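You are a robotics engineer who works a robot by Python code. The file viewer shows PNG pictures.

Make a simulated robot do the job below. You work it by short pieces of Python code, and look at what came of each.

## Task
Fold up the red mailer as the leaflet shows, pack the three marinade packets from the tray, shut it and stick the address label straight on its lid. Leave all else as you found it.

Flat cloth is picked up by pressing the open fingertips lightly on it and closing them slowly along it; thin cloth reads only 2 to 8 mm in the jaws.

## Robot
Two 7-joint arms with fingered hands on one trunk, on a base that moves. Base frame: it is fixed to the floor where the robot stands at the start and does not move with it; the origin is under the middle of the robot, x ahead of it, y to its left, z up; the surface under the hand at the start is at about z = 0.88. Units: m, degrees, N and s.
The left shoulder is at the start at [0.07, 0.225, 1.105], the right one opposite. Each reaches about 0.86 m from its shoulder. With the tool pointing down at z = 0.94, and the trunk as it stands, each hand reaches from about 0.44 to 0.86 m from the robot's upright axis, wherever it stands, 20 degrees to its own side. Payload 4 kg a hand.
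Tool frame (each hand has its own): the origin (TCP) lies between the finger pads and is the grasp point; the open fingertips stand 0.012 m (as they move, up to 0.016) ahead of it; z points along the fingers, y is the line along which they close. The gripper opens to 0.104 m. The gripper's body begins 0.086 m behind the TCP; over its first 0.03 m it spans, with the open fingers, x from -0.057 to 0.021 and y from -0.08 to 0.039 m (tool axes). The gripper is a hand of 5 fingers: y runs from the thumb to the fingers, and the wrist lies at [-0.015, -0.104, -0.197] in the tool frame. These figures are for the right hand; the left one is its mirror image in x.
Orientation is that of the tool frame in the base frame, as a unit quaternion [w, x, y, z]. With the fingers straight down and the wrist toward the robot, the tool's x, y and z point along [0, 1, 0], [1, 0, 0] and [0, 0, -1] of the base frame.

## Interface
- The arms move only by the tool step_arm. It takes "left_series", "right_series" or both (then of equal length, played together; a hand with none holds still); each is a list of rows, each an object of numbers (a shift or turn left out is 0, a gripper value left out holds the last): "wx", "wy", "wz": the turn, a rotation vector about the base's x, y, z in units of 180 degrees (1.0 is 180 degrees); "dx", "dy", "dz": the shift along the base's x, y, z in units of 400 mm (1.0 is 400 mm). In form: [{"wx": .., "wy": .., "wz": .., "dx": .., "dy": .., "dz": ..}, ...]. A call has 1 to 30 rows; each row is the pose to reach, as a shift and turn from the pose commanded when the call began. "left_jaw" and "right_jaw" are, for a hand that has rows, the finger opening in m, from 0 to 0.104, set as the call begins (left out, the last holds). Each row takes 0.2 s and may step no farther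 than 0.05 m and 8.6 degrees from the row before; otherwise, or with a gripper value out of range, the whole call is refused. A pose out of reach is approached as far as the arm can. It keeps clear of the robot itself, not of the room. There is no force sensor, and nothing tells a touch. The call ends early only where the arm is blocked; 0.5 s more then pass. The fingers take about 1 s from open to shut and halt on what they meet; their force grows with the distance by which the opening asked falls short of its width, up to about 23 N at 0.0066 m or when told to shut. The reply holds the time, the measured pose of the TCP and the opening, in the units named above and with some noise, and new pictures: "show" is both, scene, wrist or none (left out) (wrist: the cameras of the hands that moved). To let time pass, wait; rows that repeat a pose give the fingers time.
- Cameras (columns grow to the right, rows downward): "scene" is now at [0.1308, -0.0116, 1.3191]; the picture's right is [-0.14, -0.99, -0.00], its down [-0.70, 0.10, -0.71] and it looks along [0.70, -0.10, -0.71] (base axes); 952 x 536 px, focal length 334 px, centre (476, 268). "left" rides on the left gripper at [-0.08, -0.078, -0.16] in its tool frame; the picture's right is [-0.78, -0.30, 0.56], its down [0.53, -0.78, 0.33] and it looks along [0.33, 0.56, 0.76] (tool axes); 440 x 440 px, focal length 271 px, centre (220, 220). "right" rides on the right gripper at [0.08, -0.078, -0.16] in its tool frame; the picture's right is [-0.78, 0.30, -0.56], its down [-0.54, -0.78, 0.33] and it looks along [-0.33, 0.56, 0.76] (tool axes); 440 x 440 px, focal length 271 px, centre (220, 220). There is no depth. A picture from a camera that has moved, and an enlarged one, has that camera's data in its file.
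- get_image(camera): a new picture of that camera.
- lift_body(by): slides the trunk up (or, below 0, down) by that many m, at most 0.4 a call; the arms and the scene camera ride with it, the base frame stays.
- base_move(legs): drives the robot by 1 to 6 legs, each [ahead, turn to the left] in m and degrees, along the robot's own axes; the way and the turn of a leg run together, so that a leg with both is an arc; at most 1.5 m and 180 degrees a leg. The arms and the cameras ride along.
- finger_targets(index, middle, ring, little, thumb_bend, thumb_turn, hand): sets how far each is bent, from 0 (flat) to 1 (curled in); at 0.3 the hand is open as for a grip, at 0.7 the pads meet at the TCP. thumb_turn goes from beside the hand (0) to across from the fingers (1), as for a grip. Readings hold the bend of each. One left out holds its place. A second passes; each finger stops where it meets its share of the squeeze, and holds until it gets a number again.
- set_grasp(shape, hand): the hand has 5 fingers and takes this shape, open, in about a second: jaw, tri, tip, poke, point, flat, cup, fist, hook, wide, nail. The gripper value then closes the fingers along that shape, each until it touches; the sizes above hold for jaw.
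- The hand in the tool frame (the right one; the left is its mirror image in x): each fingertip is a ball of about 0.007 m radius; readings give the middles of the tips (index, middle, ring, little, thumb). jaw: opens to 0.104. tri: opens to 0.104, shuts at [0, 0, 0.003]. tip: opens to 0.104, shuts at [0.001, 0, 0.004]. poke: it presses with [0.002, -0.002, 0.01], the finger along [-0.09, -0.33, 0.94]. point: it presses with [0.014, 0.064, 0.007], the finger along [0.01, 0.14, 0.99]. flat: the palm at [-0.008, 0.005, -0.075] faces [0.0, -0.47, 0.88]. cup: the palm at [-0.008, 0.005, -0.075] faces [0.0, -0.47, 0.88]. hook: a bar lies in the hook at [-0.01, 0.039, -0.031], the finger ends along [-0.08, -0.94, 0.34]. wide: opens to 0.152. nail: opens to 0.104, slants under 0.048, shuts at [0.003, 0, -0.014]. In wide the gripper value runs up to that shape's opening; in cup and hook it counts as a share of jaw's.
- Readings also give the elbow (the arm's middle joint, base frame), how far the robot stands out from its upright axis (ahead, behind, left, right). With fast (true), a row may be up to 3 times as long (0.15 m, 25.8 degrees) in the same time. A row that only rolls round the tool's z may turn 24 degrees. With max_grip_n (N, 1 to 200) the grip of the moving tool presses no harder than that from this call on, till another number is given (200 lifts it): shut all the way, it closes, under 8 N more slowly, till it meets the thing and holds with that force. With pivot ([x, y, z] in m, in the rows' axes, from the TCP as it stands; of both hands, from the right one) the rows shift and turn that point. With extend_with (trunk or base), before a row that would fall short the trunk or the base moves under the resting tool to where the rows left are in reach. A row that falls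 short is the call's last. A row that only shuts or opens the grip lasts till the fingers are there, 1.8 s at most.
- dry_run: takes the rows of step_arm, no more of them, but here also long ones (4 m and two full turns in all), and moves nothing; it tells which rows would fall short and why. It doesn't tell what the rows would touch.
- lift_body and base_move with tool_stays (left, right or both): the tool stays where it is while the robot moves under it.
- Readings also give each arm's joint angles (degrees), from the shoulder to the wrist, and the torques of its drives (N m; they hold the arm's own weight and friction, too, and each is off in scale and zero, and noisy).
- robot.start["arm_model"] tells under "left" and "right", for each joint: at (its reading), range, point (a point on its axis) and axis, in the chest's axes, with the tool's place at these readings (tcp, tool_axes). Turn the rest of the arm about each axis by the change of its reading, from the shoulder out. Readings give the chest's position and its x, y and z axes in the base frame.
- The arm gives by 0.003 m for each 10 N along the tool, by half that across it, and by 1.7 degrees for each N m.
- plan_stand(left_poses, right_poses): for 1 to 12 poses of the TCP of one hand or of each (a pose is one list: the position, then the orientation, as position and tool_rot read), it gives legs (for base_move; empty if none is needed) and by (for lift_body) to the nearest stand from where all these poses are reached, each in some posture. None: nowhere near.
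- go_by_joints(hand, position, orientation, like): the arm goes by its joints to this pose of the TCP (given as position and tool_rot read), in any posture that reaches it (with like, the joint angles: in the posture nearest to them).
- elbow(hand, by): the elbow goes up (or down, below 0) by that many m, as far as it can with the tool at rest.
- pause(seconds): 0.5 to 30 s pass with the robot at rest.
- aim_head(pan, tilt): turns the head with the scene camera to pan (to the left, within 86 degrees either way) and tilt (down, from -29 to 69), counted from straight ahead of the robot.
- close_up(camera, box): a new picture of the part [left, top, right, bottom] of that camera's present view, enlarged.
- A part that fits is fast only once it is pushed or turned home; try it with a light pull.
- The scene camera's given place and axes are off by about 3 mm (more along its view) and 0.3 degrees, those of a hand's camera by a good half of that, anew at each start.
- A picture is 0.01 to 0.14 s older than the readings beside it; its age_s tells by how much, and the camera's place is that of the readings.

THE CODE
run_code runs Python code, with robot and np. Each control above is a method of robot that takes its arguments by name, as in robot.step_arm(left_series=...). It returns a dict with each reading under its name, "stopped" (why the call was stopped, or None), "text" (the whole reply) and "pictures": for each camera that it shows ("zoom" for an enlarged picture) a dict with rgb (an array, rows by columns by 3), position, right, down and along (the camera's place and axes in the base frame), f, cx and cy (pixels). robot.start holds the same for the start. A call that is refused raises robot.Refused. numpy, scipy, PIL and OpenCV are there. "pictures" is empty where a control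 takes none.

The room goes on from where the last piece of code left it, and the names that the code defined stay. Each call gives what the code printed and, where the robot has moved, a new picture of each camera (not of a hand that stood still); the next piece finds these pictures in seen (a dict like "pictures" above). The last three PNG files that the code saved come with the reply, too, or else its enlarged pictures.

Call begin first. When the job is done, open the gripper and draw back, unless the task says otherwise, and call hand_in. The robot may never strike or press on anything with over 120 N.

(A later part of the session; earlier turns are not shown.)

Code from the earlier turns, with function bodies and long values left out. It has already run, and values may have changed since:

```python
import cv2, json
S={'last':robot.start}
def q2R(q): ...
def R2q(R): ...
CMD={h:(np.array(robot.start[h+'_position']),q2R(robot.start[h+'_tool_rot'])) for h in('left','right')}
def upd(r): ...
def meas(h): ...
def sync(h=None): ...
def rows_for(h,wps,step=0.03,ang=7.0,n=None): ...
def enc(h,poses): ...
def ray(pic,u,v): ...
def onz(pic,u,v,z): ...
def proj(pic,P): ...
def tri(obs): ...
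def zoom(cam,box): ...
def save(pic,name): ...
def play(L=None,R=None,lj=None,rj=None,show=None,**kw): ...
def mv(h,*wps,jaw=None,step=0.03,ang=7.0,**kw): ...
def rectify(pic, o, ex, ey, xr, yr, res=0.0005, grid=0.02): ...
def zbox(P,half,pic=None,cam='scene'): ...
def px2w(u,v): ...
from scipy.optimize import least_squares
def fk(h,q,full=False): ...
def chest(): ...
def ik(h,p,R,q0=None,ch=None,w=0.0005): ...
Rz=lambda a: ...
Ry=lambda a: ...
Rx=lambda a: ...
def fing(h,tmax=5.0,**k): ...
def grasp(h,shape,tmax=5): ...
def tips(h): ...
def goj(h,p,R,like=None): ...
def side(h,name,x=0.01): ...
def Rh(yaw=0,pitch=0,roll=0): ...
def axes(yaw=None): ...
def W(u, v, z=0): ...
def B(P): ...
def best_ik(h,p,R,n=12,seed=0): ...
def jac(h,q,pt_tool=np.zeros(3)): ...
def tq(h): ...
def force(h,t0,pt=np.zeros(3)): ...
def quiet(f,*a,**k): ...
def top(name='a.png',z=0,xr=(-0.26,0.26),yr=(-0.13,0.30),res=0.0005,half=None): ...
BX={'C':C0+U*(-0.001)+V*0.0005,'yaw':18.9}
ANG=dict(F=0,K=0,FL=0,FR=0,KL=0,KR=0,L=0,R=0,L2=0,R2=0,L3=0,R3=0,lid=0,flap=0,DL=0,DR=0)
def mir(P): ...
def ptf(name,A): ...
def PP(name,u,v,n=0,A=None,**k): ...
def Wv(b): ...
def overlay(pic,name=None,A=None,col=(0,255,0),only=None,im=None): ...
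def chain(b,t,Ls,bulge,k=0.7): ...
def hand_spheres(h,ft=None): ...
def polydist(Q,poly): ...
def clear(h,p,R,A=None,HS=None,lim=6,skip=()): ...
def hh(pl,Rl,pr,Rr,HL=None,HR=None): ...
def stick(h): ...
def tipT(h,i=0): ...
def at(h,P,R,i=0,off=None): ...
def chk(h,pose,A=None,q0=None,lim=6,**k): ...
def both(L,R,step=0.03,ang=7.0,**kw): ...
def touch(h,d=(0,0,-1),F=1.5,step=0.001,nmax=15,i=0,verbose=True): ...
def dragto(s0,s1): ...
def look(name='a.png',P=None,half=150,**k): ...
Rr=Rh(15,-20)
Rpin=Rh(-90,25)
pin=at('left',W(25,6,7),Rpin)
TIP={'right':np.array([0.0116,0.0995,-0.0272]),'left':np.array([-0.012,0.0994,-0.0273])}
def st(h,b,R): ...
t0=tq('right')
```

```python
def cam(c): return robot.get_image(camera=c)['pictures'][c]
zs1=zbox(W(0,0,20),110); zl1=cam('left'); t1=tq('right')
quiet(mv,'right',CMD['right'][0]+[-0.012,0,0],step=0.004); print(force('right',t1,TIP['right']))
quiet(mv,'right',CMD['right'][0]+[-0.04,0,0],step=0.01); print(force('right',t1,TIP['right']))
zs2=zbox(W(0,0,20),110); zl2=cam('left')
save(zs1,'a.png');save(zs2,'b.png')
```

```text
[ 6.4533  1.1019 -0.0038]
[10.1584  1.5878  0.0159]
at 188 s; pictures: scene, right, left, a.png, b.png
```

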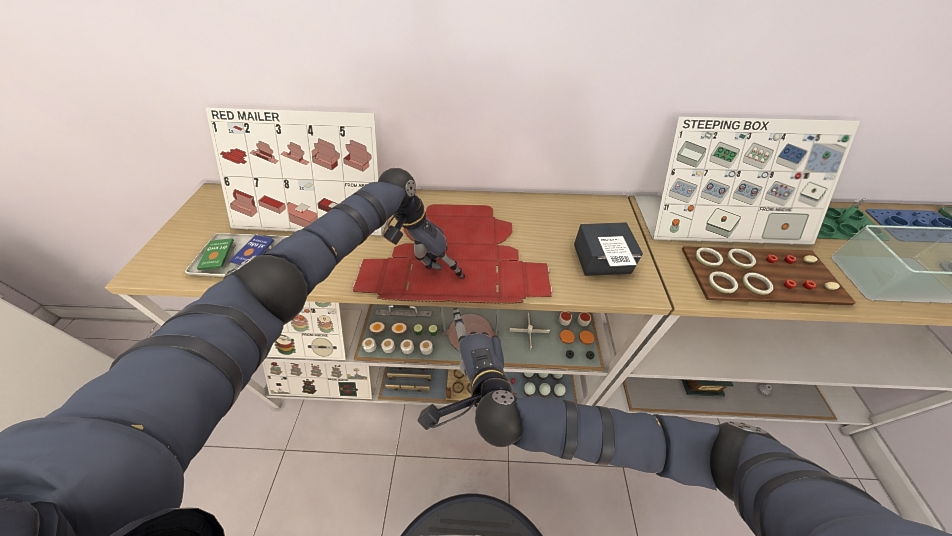

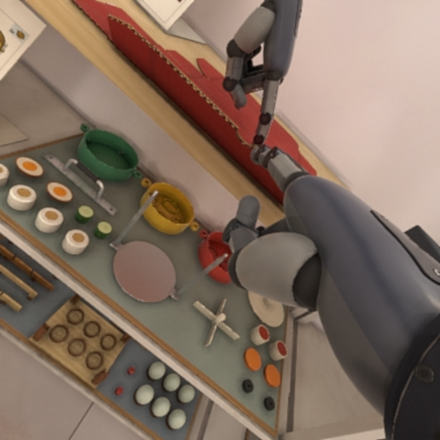

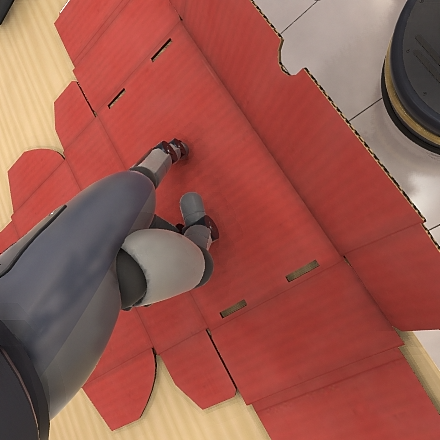

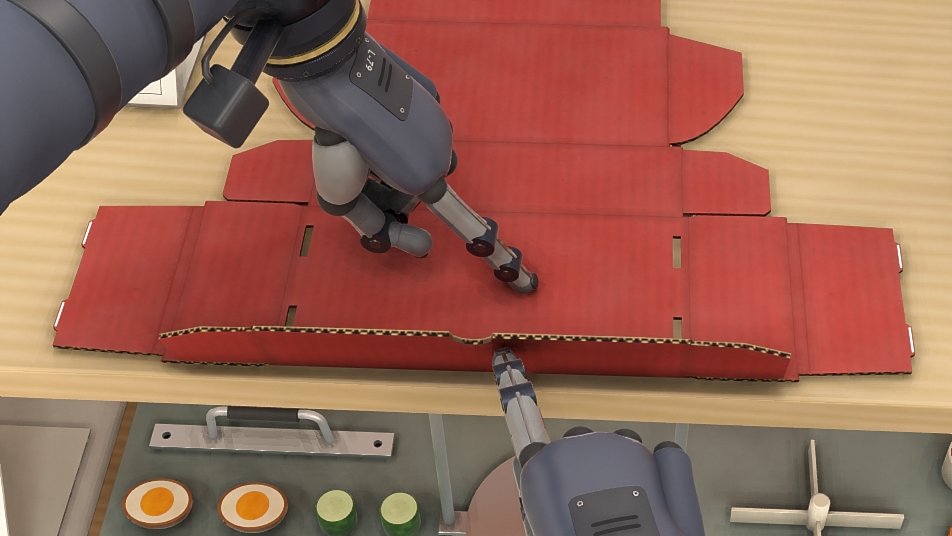

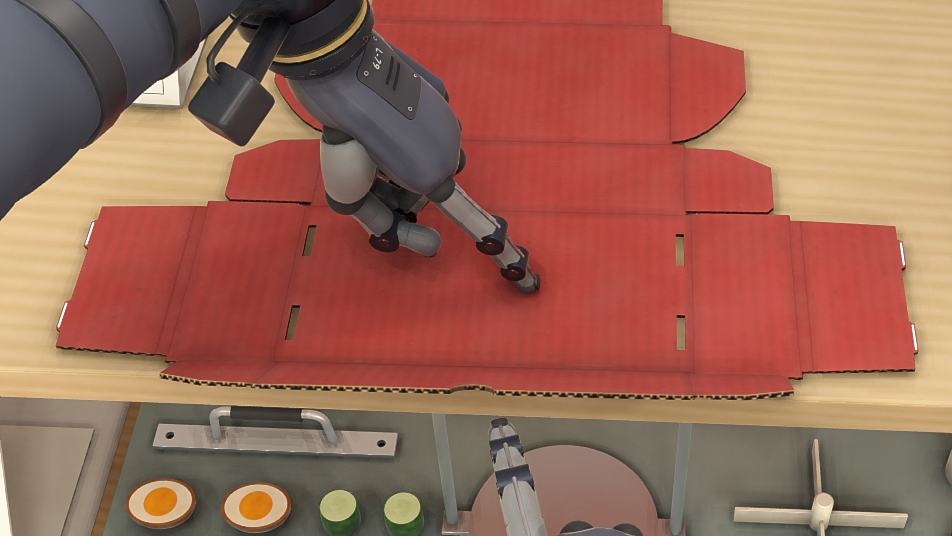

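```python
def fit(obs,free,pose=True,commit=True):
    # obs: (pic,panel,u,v,px,py[,n])
    C00,y00,A0=BX['C'].copy(),BX['yaw'],dict(ANG)
    def setx(x):
        k=0
        if pose: BX['C']=C00+np.array([x[0],x[1],0])/1000; BX['yaw']=y00+x[2]; k=3
        for i,n in enumerate(free): ANG[n]=float(x[k+i])
    def f(x):
        setx(x); return np.concatenate([(proj(o[0],Wv(PP(o[1],o[2],o[3],o[6] if len(o)>6 else (0.5 if o[1]=='base' else -1))))-[o[4],o[5]]) for o in obs])
    s=least_squares(f,([0,0,0] if pose else [])+[A0[n]+0.01 for n in free],diff_step=None,x_scale=1.0); res=f(s.x)
    print('C',BX['C'],'yaw',round(BX['yaw'],2),{n:round(ANG[n],1) for n in free},'res',np.abs(res).max().round(1))
    if not commit: BX['C'],BX['yaw']=C00,y00; ANG.update(A0)
fit([(zs1,'base',-106,29.5,307,241),(zs1,'base',106,29.5,677,252),(zs1,'F',-109.5,-113,252,327),(zs1,'F',109.5,-113,688,340)],['F'],commit=False)
fit([(zs2,'base',-106,29.5,310,240),(zs2,'base',106,29.5,680,250),(zs2,'base',-106,-29.5,293,322),(zs2,'base',106,-29.5,681,332),(zs2,'F',-109.5,-113,253,384),(zs2,'F',109.5,-113,693,396)],['F'])
print(B(tips('right')[0]),B(tips('left')[0]))
r=upd(robot.pause(seconds=10))
z=zbox(W(0,0,20),110); overlay(z,'a.png');
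```

```text
C [0.5116 0.0841 0.882 ] yaw 0.7 {'F': 73.9} res 1.8
C [0.5127 0.0831 0.882 ] yaw 1.02 {'F': 44.4} res 1.4
[  22.2 -123.5   43.7] [24.4  2.7  5.2]
at 198 s; pictures: scene, a.png
```

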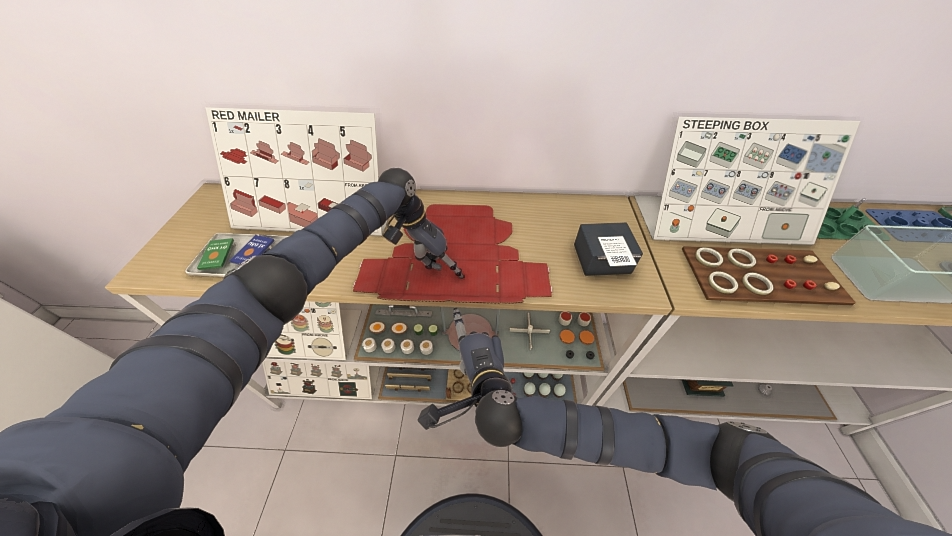

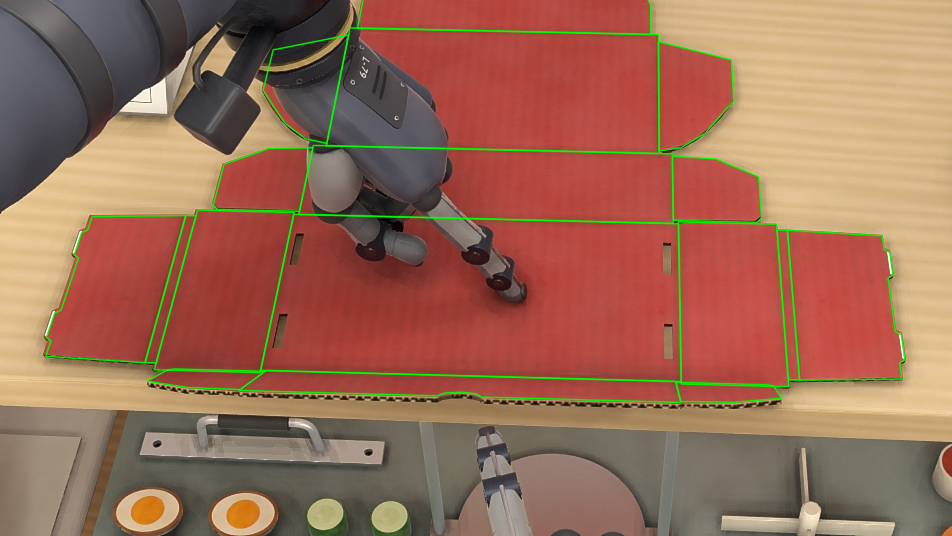

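```python
mv('left',CMD['left'][0]+[0,0,0.07],step=0.01)
r=grasp('left','jaw'); r=mv('left',CMD['left'][0],jaw=0.104); print(r['left_fingertips'])
Rpin=Rh(-89,-1)
chk('left',(W(-5,0,12),Rpin),dict(F=130),lim=15)
mv('left',(W(-5,0,60),Rpin),(W(-5,0,16),Rpin),step=0.015)
t0=tq('left')
for z in [12,8,5,2]:
    quiet(mv,'left',W(-5,0,z),step=0.002); print(z,B(meas('left')[0]),B(tips('left'))[[0,1,2,4],2],tipT('left',1),force('left',t0).round(1))
```

```text
left: at [0.5245 0.1631 0.9633] err(mm) [ 0.5  0.6 -1.4] ang 0.3 w 0.0458 t 199.8
left: at [0.5245 0.1632 0.9628] err(mm) [ 0.5  0.7 -1.9] ang 0.1 w 0.0968 t 202.2
[[-0.0064, 0.0583, 0.0033], [0.0106, 0.059, 0.0047], [0.0272, 0.0597, 0.0011], [0.0419, 0.0541, -0.0173], [-0.0003, -0.0593, 0.0016]]
left ik 0.0 0.0 [ 56.  14. -50.  43.  83. -73. -77.] marg 37.0 {'base': ('mid3', 0.4), 'F': ('idx2', 1.1), 'table': ('mid3', 3.3)}
left: at [0.5144 0.0872 0.8955] err(mm) [ 1.8 -0.9 -2.5] ang 0.2 w 0.0968 t 204.7
12 [-4.6  1.3 12.2] [10.1  8.7 12.3  9.4] [0.0106 0.059  0.0047] [0.1 0.7 0.6]
8 [-5.7  0.9  9.5] [7.6 6.3 9.9 7.2] [0.0106 0.059  0.0047] [ 0.2 -0.2  4.3]
5 [-5.7  1.2  9. ] [7.4 6.2 9.9 6.3] [0.0106 0.059  0.0047] [-0.9  0.9 10.7]
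2 [-6.   1.2  9.4] [ 7.9  7.4 10.4  6.7] [0.0109 0.0599 0.004 ] [-1.7  2.7 15.2]
at 208 s; pictures: scene, left
```

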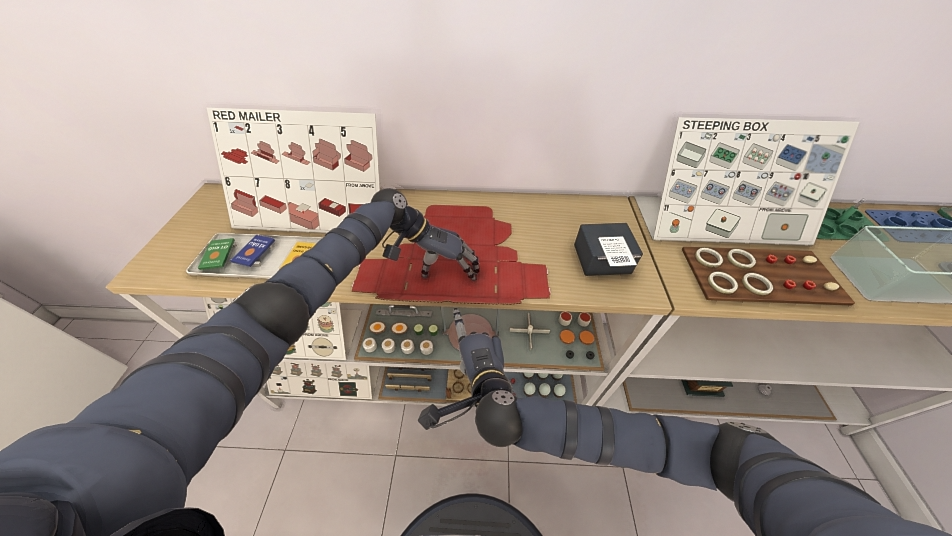

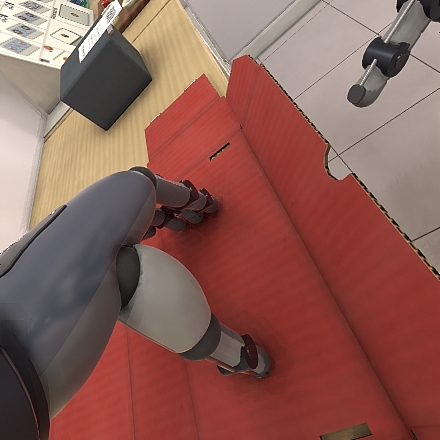

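```python
def servo(h,pts,R,i=0,off=None,gain=0.6,maxoff=0.018,step=0.004,lab=None,corr=None):
    off=TIP[h] if off is None else off; corr=np.zeros(3) if corr is None else corr; t0=tq(h)
    for k,b in enumerate(pts):
        Rk=R[k] if isinstance(R,list) else R
        P=Wv(b); r=quiet(mv,h,at(h,P+corr,Rk,off=off),step=step)
        e=P-tips(h)[i]; corr=corr+gain*e; n=np.linalg.norm(corr); corr*=min(1,maxoff/max(n,1e-9))
        print(lab[k] if lab is not None else k,'tip',B(tips(h)[i]),'err',(B(P)-B(tips(h)[i])).round(1),'F',force(h,t0,off).round(1))
        if r['stopped']: break
    return corr
z=zbox(W(0,0,20),110); overlay(z,'b.png')
mv('right',st('right',PP('F',22,-102,-20,F=40),Rr),step=0.01)
ths=[45,60,75,90,100,110,118,118]
servo('right',[PP('F',22,-102,-9.5,F=t) for t in ths],Rr,lab=ths)
ANG['F']=118
zs1=zbox(W(0,0,20),110); overlay(zs1,'a.png');
```

```text
right: at [0.331  0.0274 0.8383] err(mm) [0.3 1.2 2.1] ang 0.4 w 0.0459 t 212.4
45 tip [ 22.8 -99.2  22.8] err [-0.8  4.   2.5] F [-1.1 -0.8  0.4]
60 tip [ 21.6 -89.2  32.8] err [0.4 2.  1.8] F [-5.1 -2.  -1.2]
75 tip [ 21.7 -79.8  38.7] err [0.3 2.7 2.8] F [-10.2  -2.9   2.1]
90 tip [ 21.7 -64.8  45.7] err [ 0.3 -0.7 -0.2] F [-8.2 -2.7 -0.6]
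100 tip [ 21.2 -53.   54.7] err [ 0.8 -4.4 -8.2] F [-7.9 -2.7  0.4]
110 tip [ 22.2 -47.6  52.1] err [-0.2 -1.6 -6.1] F [-8.9 -3.2  2. ]
118 tip [ 22.4 -42.5  51.4] err [-0.4 -0.3 -6.8] F [-7.2 -3.7  6.5]
118 tip [ 21.5 -44.4  36.1] err [0.5 1.6 8.5] F [-9.5 -3.4  3.2]
at 222 s; pictures: scene, right, b.png, a.png
```

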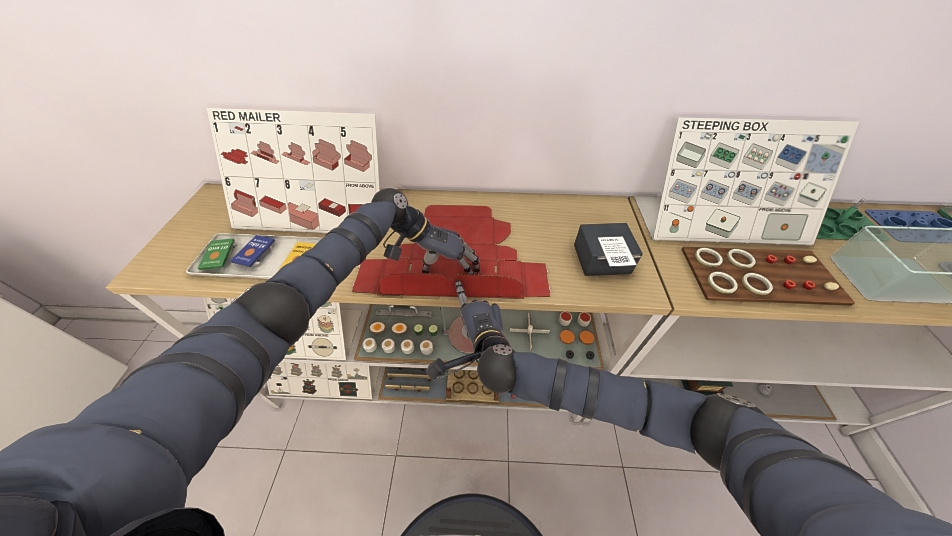

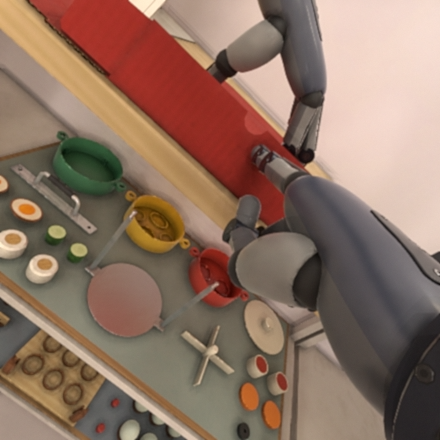

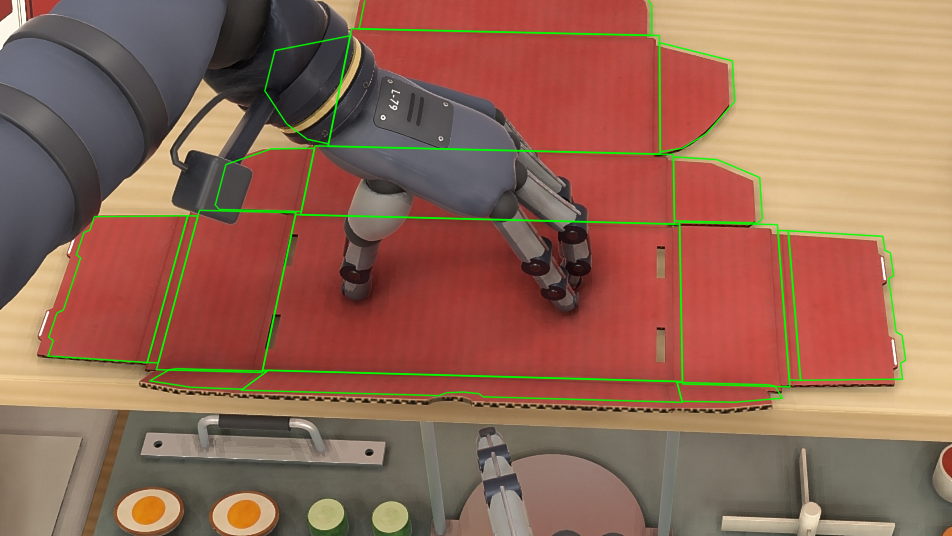

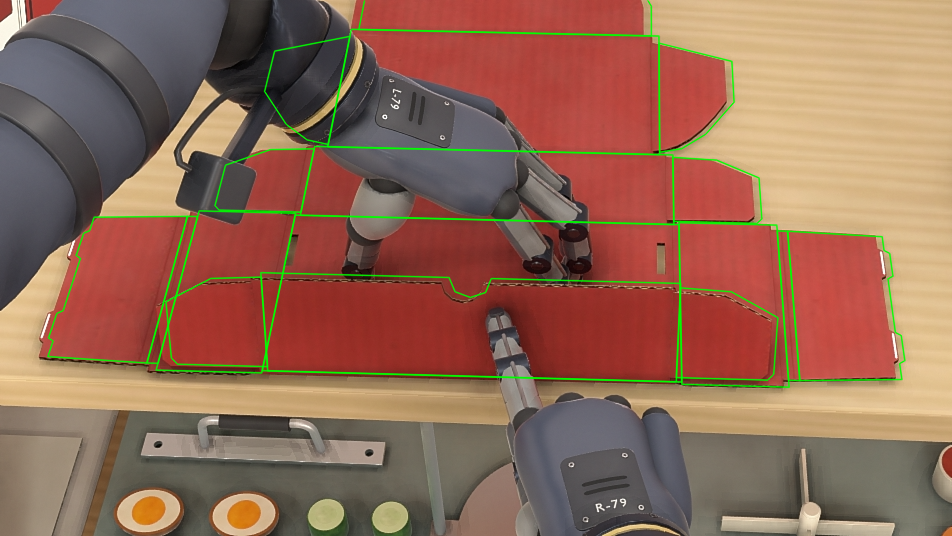

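```python
quiet(mv,'right',CMD['right'][0]+[-0.03,0,0.008],CMD['right'][0]+[-0.07,0,0.008],step=0.008)
zs2=zbox(W(0,0,20),110); save(zs2,'b.png'); save(zs1,'a.png')
```

```text
at 226 s; pictures: scene, right, b.png, a.png
```

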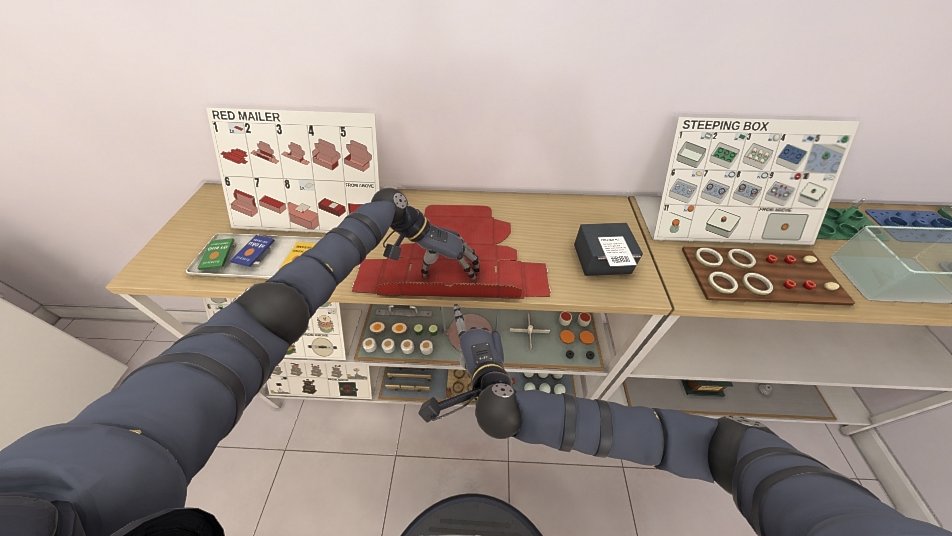

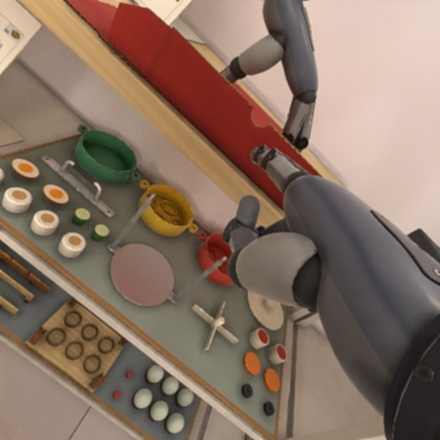

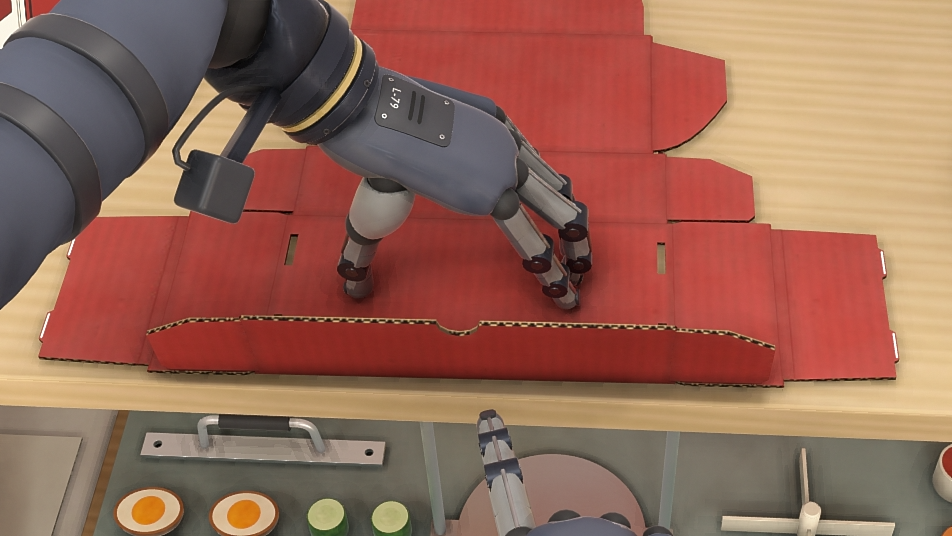

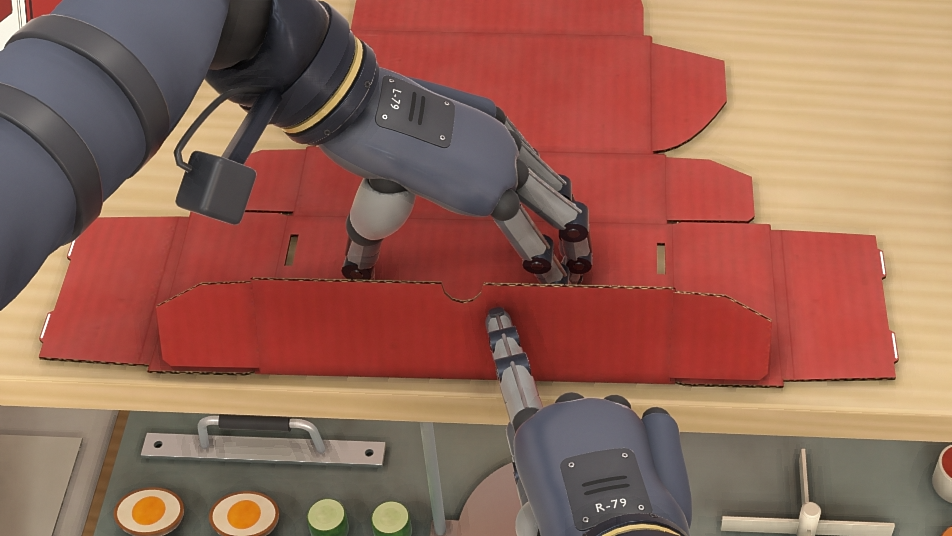

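```python
fit([(zs1,'base',-106,29.5,291,250),(zs1,'base',106,29.5,661,259),(zs1,'R3',230,-50.5,895,377,0.5),(zs1,'L3',-230,-50.5,39,357,0.5),(zs1,'F',-109.5,-113,251,279),(zs1,'F',109.5,-113,673,289)],['F'],commit=False)
fit([(zs2,'base',-106,29.5,291,250),(zs2,'base',106,29.5,661,259),(zs2,'R3',230,-50.5,895,377,0.5),(zs2,'L3',-230,-50.5,39,357,0.5),(zs2,'F',-109.5,-113,241,318),(zs2,'F',109.5,-113,675,328)],['F'])
save(overlay(cam('left')),'a.png')
```

```text
C [0.5123 0.0872 0.882 ] yaw 1.24 {'F': 112.5} res 0.9
C [0.5121 0.087  0.882 ] yaw 1.27 {'F': 83.7} res 1.8
at 228 s; pictures: a.png
```

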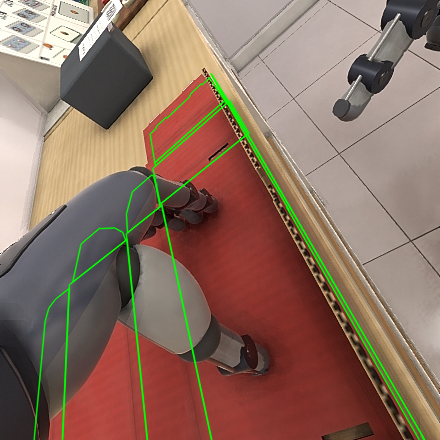

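```python
mv('right',st('right',PP('F',25,-100,-16,F=84),Rr),step=0.01)
ths=[90,100,110,116,119]
servo('right',[PP('F',25,-100,-9.5,F=t) for t in ths],Rr,lab=ths,gain=0.4)
ANG['F']=119
zs1=zbox(W(0,0,20),110); overlay(zs1,'a.png',only=['F','R3','L3']);
```

```text
right: at [0.3586 0.0258 0.8662] err(mm) [ 0.8 -1.5  2.2] ang 0.4 w 0.0459 t 231.8
90 tip [ 25.7 -67.9  40.9] err [-0.7  2.4  2.6] F [-3.7 -1.8  1. ]
100 tip [ 27.2 -59.7  40.9] err [-2.2  2.   3.6] F [-3.3 -1.1  1.2]
110 tip [ 24.  -52.1  43.3] err [1.  2.2 0.8] F [-3.6 -1.2  2.6]
116 tip [ 25.3 -45.6  46.2] err [-0.3  0.3 -3. ] F [-4.3 -2.2  2.3]
119 tip [ 24.4 -43.1  39.5] err [0.6 0.1 3.1] F [-8.6 -1.1  1. ]
at 237 s; pictures: scene, right, a.png
```

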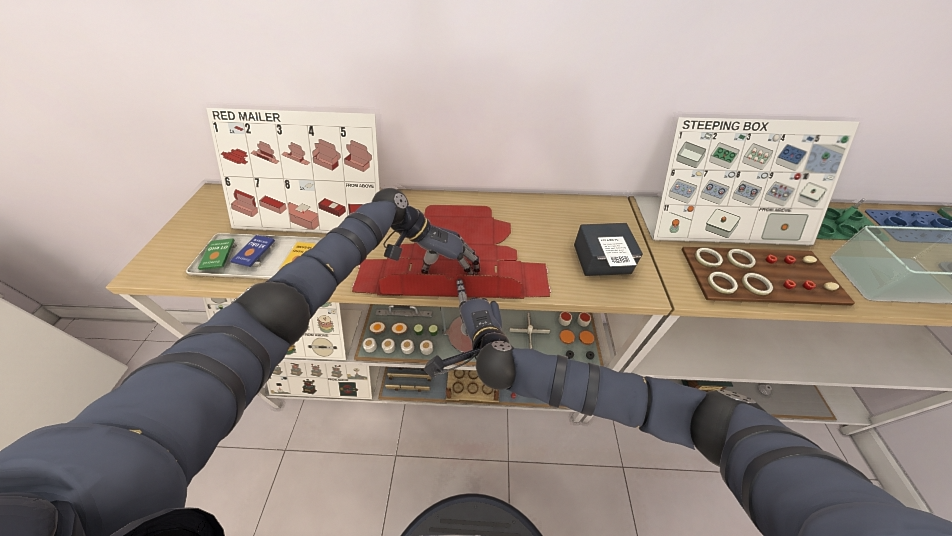

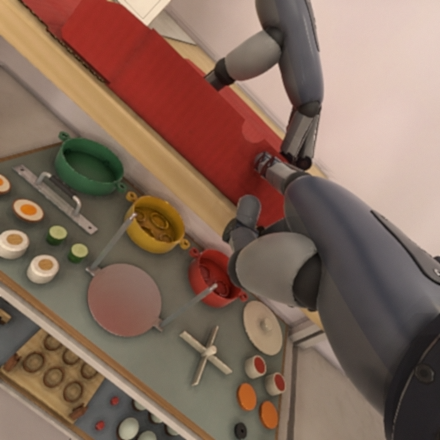

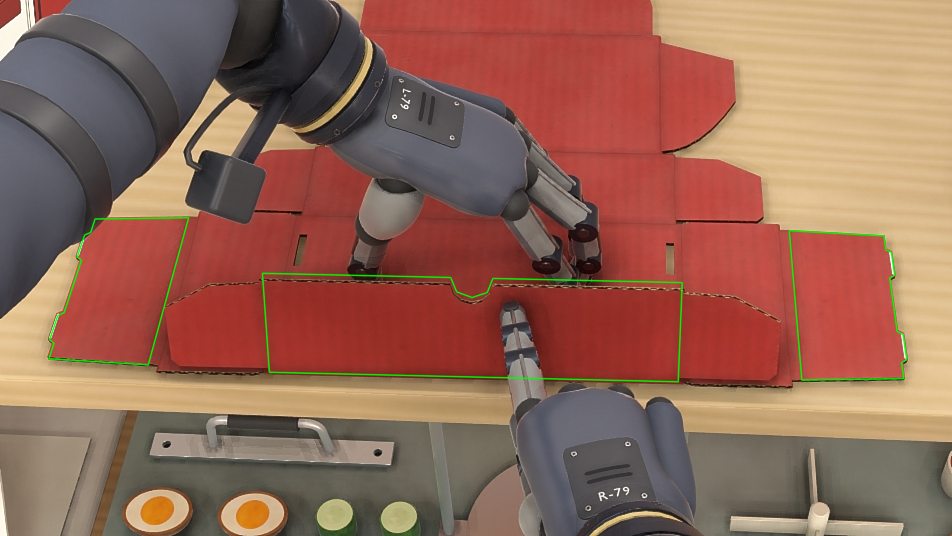

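```python
quiet(mv,'right',CMD['right'][0]+[0.004,0,-0.002],step=0.002); print(B(tips('right')[0]))
zs1=zbox(W(0,0,20),110); overlay(zs1,'a.png',only=['F','R3','L3']);
quiet(mv,'right',CMD['right'][0]+[-0.03,0,0.008],CMD['right'][0]+[-0.07,0,0.008],step=0.008)
ANG['F']=90
zs2=zbox(W(0,0,20),110); overlay(zs2,'b.png',only=['F','R3','L3'])
zl=zoom('left',[120,40,340,260]); overlay(zl,'c.png',only=['F','R3','FR','R']);
```

```text
[ 20.  -39.3  44.5]
at 244 s; pictures: scene, right, a.png, b.png, c.png
```

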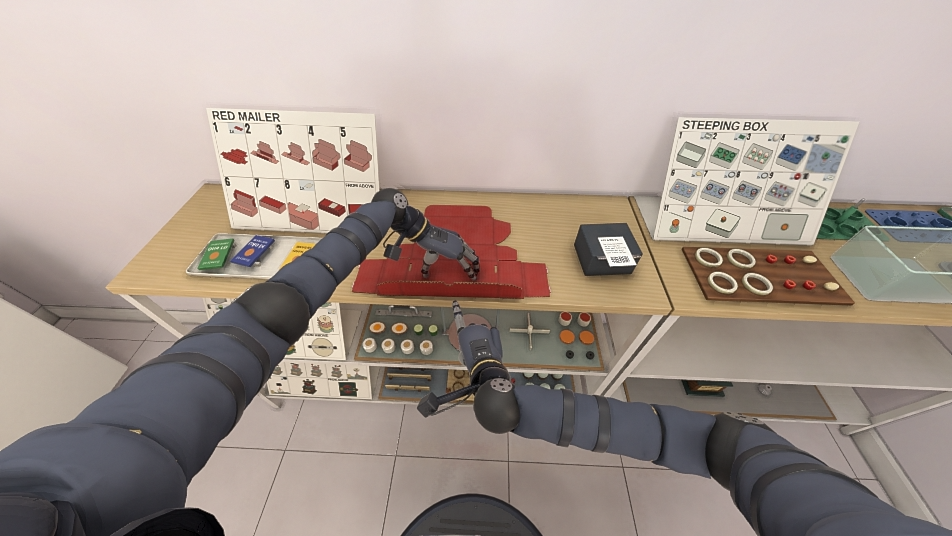

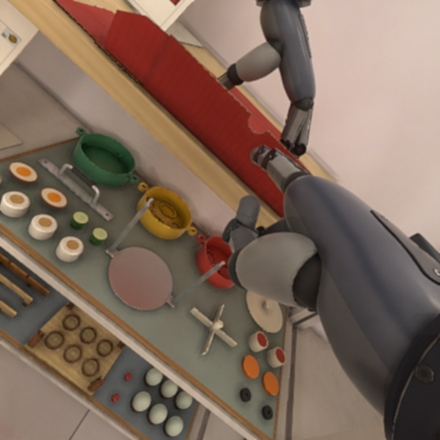

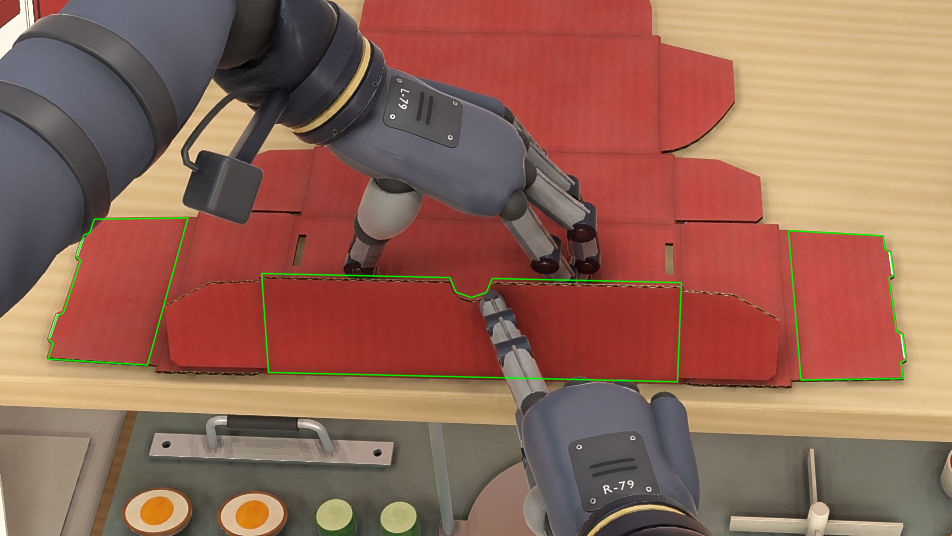

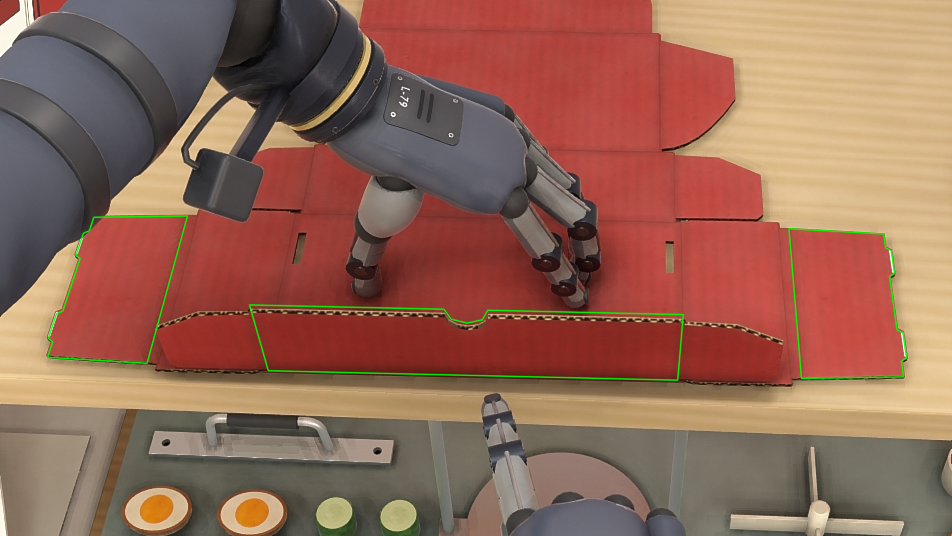

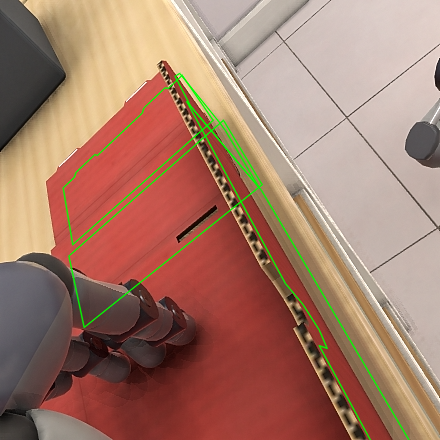

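```python
ANG['F']=87.5
mv('left',CMD['left'][0]+[0,0,0.02],step=0.005)
save(overlay(cam('left')),'b.png')
mv('left',CMD['left'][0]+[0,0,0.10],(np.array([0.36,0.22,1.06]),Rh(-30,0)),step=0.025)
mv('right',CMD['right'][0]+[0,-0.03,0.1],(np.array([0.33,-0.18,1.06]),Rh(50,5)),step=0.025)
r=upd(robot.base_move(legs=[[0.18,0]])); sync(); print(r['robot x, y, heading'],r['left_joint angles'],r['right_joint angles'])
r=upd(robot.aim_head(pan=8,tilt=58))
z=zbox(W(0,50,20),170); overlay(z,'a.png');
```

```text
left: at [0.5134 0.0878 0.9027] err(mm) [ 0.8 -0.3 -1.3] ang 0.2 w 0.0975 t 247.4
left: at [0.3618 0.2174 1.0607] err(mm) [ 1.8 -2.6  0.7] ang 0.2 w 0.0976 t 250.8
right: at [ 0.3316 -0.1802  1.0609] err(mm) [ 1.6 -0.2  0.9] ang 0.3 w 0.0459 t 254.6
[0.0615, 0.002, -0.3] [37.5, 60.3, -37.5, 125.4, 59.7, -71.5, 21.7] [65.6, 63.2, -69.4, 124.5, 75.1, -63.1, 10.1]
at 257 s; pictures: scene, right, left, b.png, a.png
```

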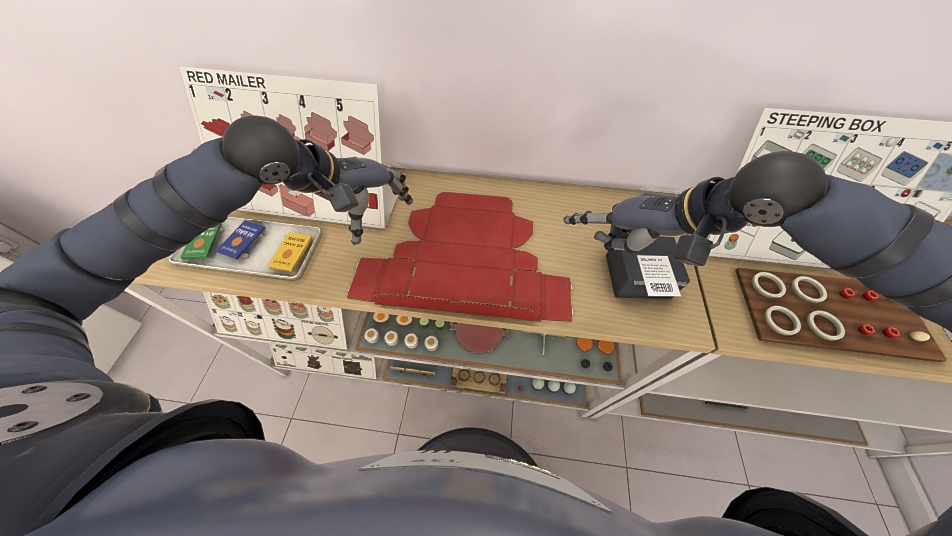

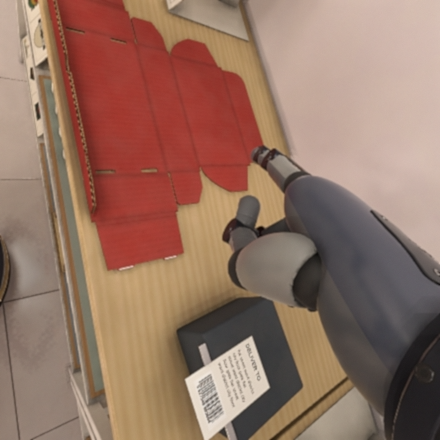

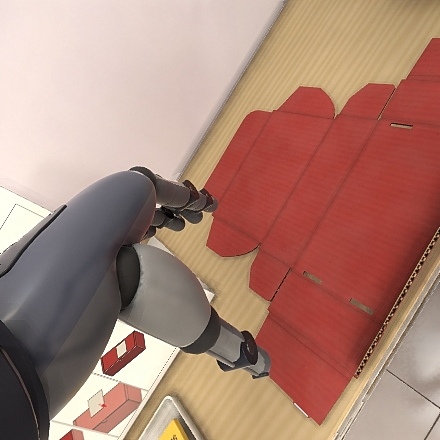

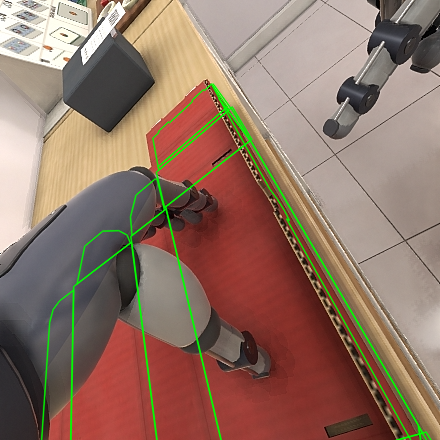

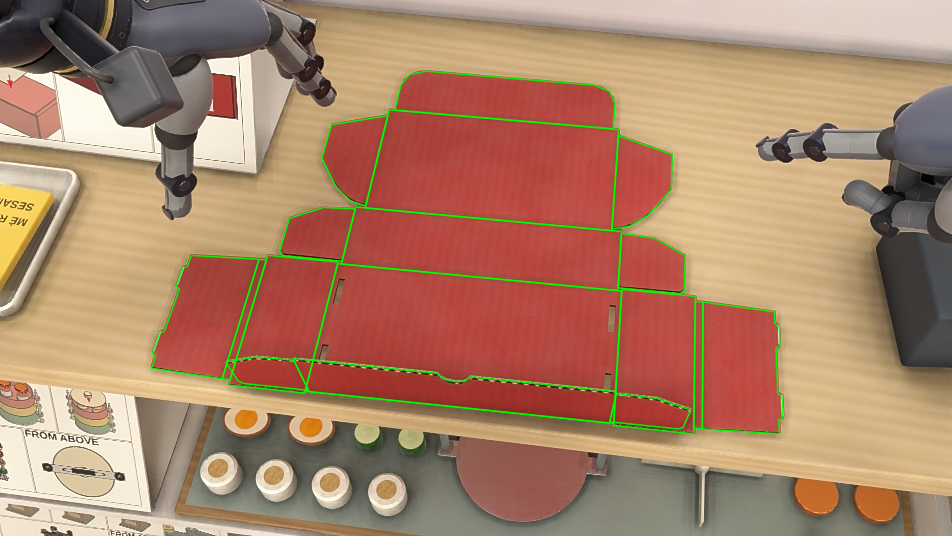

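```python
def tipcrops(items,name='a.png',half=0.02):
    pic=cam('scene'); out=[]; rec=[]
    for h,i in items:
        P=tips(h)[i]; z=zbox(P,70,pic); c=proj(z,P); dist=(P-z['position'])@z['along']; s=z['f']/dist
        M=np.float32([[3,0,150-3*(c[0]-0.5)],[0,3,150-3*(c[1]-0.5)]]); im=cv2.warpAffine(np.ascontiguousarray(z['rgb']),M,(300,300),flags=cv2.INTER_CUBIC)
        cv2.circle(im,(150,150),int((0.008 if i==4 else 0.007)*s*3),(0,255,0),1,cv2.LINE_AA); cv2.putText(im,f"{h} {i} {s*3/1000:.1f}px/mm",(5,15),0,0.5,(255,255,0),1)
        out.append(im); rec.append((z,P,c))
    save(np.hstack(out),name); return rec
both((W(-90,60,70),Rh(-70,0)),st('right',(90,60,70),Rh(80,0)),step=0.025)
r=upd(robot.pause(seconds=0.5))
rec=tipcrops([('right',0),('right',4),('left',4),('left',0)])
save(overlay(cam('left')),'b.png');save(overlay(cam('right')),'c.png')
```

```text
left: at [0.5652 0.1801 0.9546] err(mm) [-4.9  1.8  2.6] ang 0.2 w 0.0976 t 261.5
right: at [ 0.5626 -0.1009  0.927 ] err(mm) [-5.6  0.7  2.2] ang 0.3 w 0.0459 t 261.5
at 263 s; pictures: scene, right, left, a.png, b.png, c.png
```

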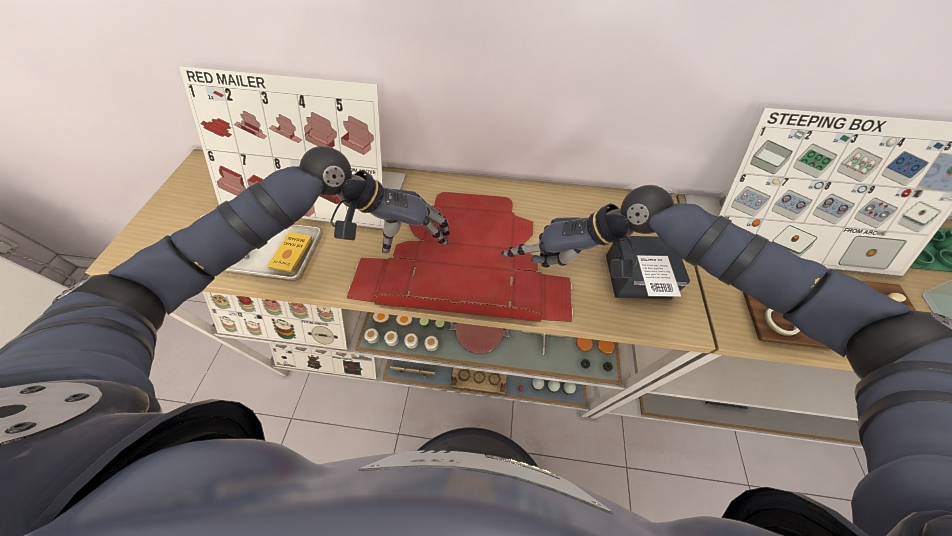

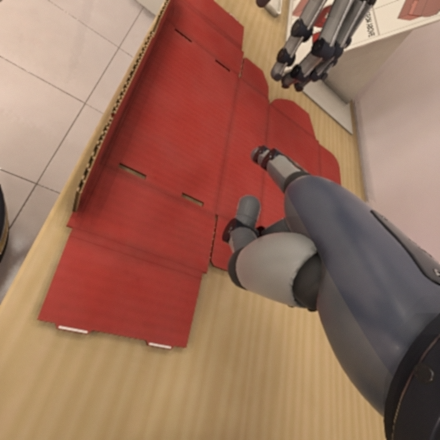

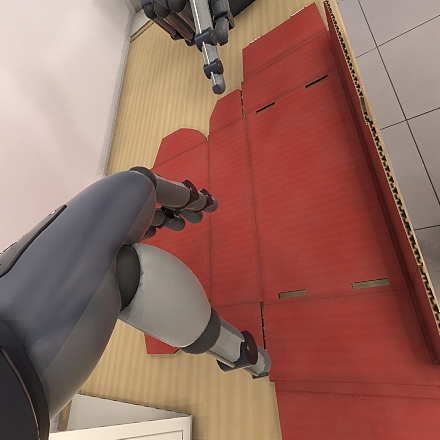

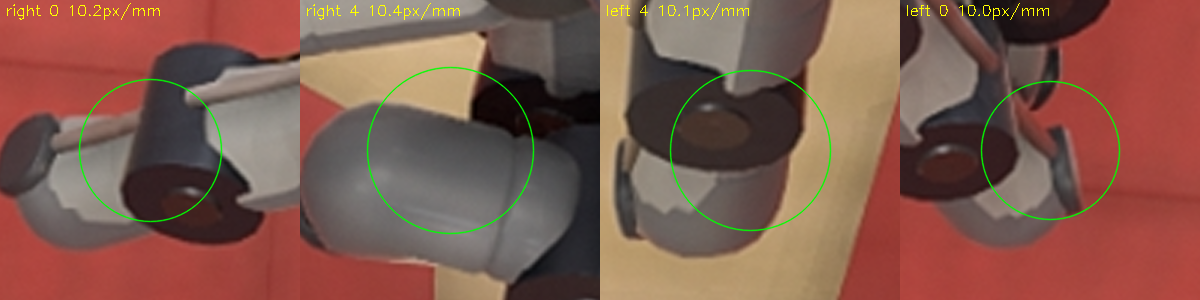

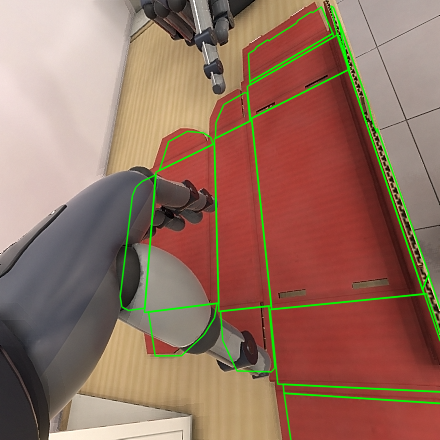

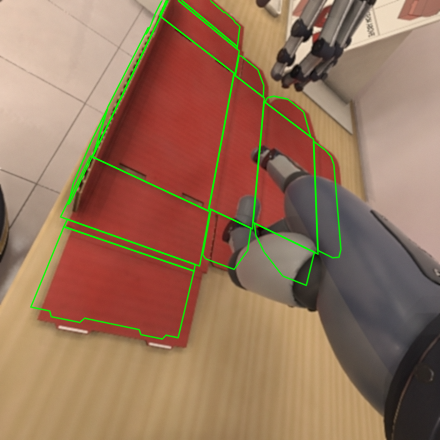

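```python
sync()
pl_,pr_=cam('left'),cam('right')
obsL=[(pl_,'base',-106,29.5,292,294),(pl_,'base',-106,-29.5,370.5,284),(pl_,'base',106,29.5,265.5,107),(pl_,'base',106,-29.5,316.5,81)]
obsR=[(pr_,'base',106,-29.5,132.5,171),(pr_,'base',106,29.5,192.5,199),(pr_,'R3',231.5,-29.5,72.5,329,0.5),(pr_,'R3',231.5,29.5,160,345.5,0.5),(pr_,'base',-106,-29.5,183,35),(pr_,'base',-106,29.5,223,65)]
Cs,ys=BX['C'].copy(),BX['yaw']; print('scene',Cs,ys)
for dz in [0,-0.002,-0.004]:
    BX['C']=Cs+[0,0,dz]
    fit(obsL,[],commit=False); fit(obsR,[],commit=False); fit(obsL+obsR,[],commit=False)
BX['C']=Cs
for (z,P,c),(dx,dy) in zip(rec,[(-7.0,2.8),(-6.8,2.9),(-4.4,2.9),(-4.4,2.6)]): print(P,z['right'],z['down'])
```

```text
scene [0.5121 0.087  0.882 ] 1.274785788007238
C [0.5167 0.0811 0.882 ] yaw 1.26 {} res 4.2
C [0.5173 0.0824 0.882 ] yaw 1.6 {} res 3.5
C [0.5172 0.0819 0.882 ] yaw 1.58 {} res 5.1
C [0.517  0.0804 0.88  ] yaw 1.21 {} res 5.1
C [0.5175 0.083  0.88  ] yaw 1.66 {} res 4.6
C [0.5174 0.082  0.88  ] yaw 1.61 {} res 6.6
C [0.5172 0.0797 0.878 ] yaw 1.16 {} res 6.1
C [0.5176 0.0835 0.878 ] yaw 1.73 {} res 5.7
C [0.5177 0.0822 0.878 ] yaw 1.64 {} res 8.1
[ 0.5673 -0.0044  0.9532] [ 0.135  -0.9908  0.    ] [-0.8404 -0.1145 -0.5297]
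[ 0.5581 -0.0631  0.9607] [ 0.135  -0.9908  0.    ] [-0.8404 -0.1145 -0.5298]
[0.5448 0.2356 0.9528] [ 0.135  -0.9908  0.    ] [-0.8403 -0.1145 -0.5299]
[0.5791 0.1232 0.9515] [ 0.135  -0.9908  0.    ] [-0.8403 -0.1145 -0.5299]
at 265 s; pictures: none, as the robot has not moved
```

```python
def fixs(p):
    p=dict(p); p['cx']=p['cx']-0.0074*p['f']; p['cy']=p['cy']+0.0050*p['f']; return p
def cam(c):
    p=robot.get_image(camera=c)['pictures'][c]; return fixs(p) if c=='scene' else p
def zoom(c,box):
    p=robot.close_up(camera=c,box=[int(b) for b in box])['pictures']['zoom']; return fixs(p) if c=='scene' else p
BX['C']=np.array([0.5168,0.0818,0.882]); BX['yaw']=1.4
look(half=170)
JAW_OPEN=np.array(robot.start['left_fingertips']); STK={'right':np.array([[0.0116,0.0995,-0.0272],[-0.0103,-0.0066,-0.0578],[-0.0248,-0.01,-0.0634],[-0.0377,-0.0104,-0.0666],[0.0112,0.0363,-0.0339]])}
STK['left']=STK['right']*[-1,1,1]
HS={('left','jaw'):hand_spheres('left',JAW_OPEN),('right','jaw'):hand_spheres('right',JAW_OPEN*[-1,1,1]),('left','stick'):hand_spheres('left',STK['left']),('right','stick'):hand_spheres('right',STK['right'])}
def lidA(th):
    k=min(1,th/29); return dict(K=th,lid=21*k,flap=3*k)
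Rpin=Rh(1.4-10,-17); pin=at('left',W(60,0,7),Rpin,off=JAW_OPEN[1])
chk('left',pin,lidA(120),HS=HS['left','jaw'],lim=20)
q=None
for th,yaw,pit in [(5,80,0),(12,80,-10),(25,80,-20),(45,85,-25),(70,90,-25),(90,95,-25),(105,95,-25),(120,95,-22)]:
    A=lidA(th); b=PP('flap',80,238,-9.5,**A); ps=st('right',b,Rh(yaw,pit)); print(th,b.round(),hh(*pin,*ps,HL=HS['left','jaw'])); q=chk('right',ps,A,q0=q)
```

```text
left ik 0.0 0.0 [ -0.  20. -55. 119. -31. -68.  55.] marg 25.0 {'base': ('mid3', -0.9), 'F': ('idx1', 6.8), 'lid': ('rng1', 11.2), 'flap': ('palm', 18.2), 'table': ('mid3', 2.0)}
5 [ 80. 238.  14.] (222.9, 'mid2', 'idx2')
right ik 3.5 4.0 [ 67.   0. -70.   7. 107. -60. -90.] marg 5.0 {'flap': ('idx2', -6.7)}
12 [ 80. 232.  47.] (220.0, 'mid2', 'idx3')
right ik 1.8 2.1 [ 66.   3. -62.   7. 111. -64. -97.] marg 5.0 {'flap': ('idx2', -8.5)}
25 [ 80. 205. 103.] (205.3, 'mid2', 'th3')
right ik 0.0 0.0 [ 59.  18. -59.  38. 115. -62. -86.] marg 36.0 {'flap': ('idx2', -8.1)}
45 [ 80. 155. 151.] (180.3, 'mid1', 'idx3')
right ik 0.0 0.0 [ 55.  26. -58.  57. 118. -63. -81.] marg 46.0 {'flap': ('idx2', -4.5)}
70 [ 80.  82. 179.] (143.6, 'mid1', 'idx3')
right ik 0.0 0.0 [ 52.  36. -59.  77. 117. -61. -74.] marg 47.0 {'flap': ('idx2', 0.0), 'DR': ('th2', 5.2)}
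90 [ 80.  19. 177.] (101.3, 'mid1', 'idx3')
right ik 0.0 0.0 [ 48.  41. -59.  88. 117. -60. -73.] marg 47.0 {'flap': ('idx3', -0.4), 'DR': ('th2', 3.8)}
105 [ 80. -26. 161.] (67.5, 'palm', 'idx3')
right ik 0.0 0.0 [ 43.  46. -60.  97. 116. -55. -72.] marg 47.0 {'flap': ('idx3', -0.9), 'DR': ('mid1', 4.9)}
120 [ 80. -65. 134.] (33.1, 'palm', 'idx3')
right ik 0.0 0.0 [ 40.  50. -62. 104. 111. -51. -69.] marg 40.0 {'flap': ('idx3', -1.2), 'DR': ('mid1', 0.5)}
at 267 s; pictures: a.png
```

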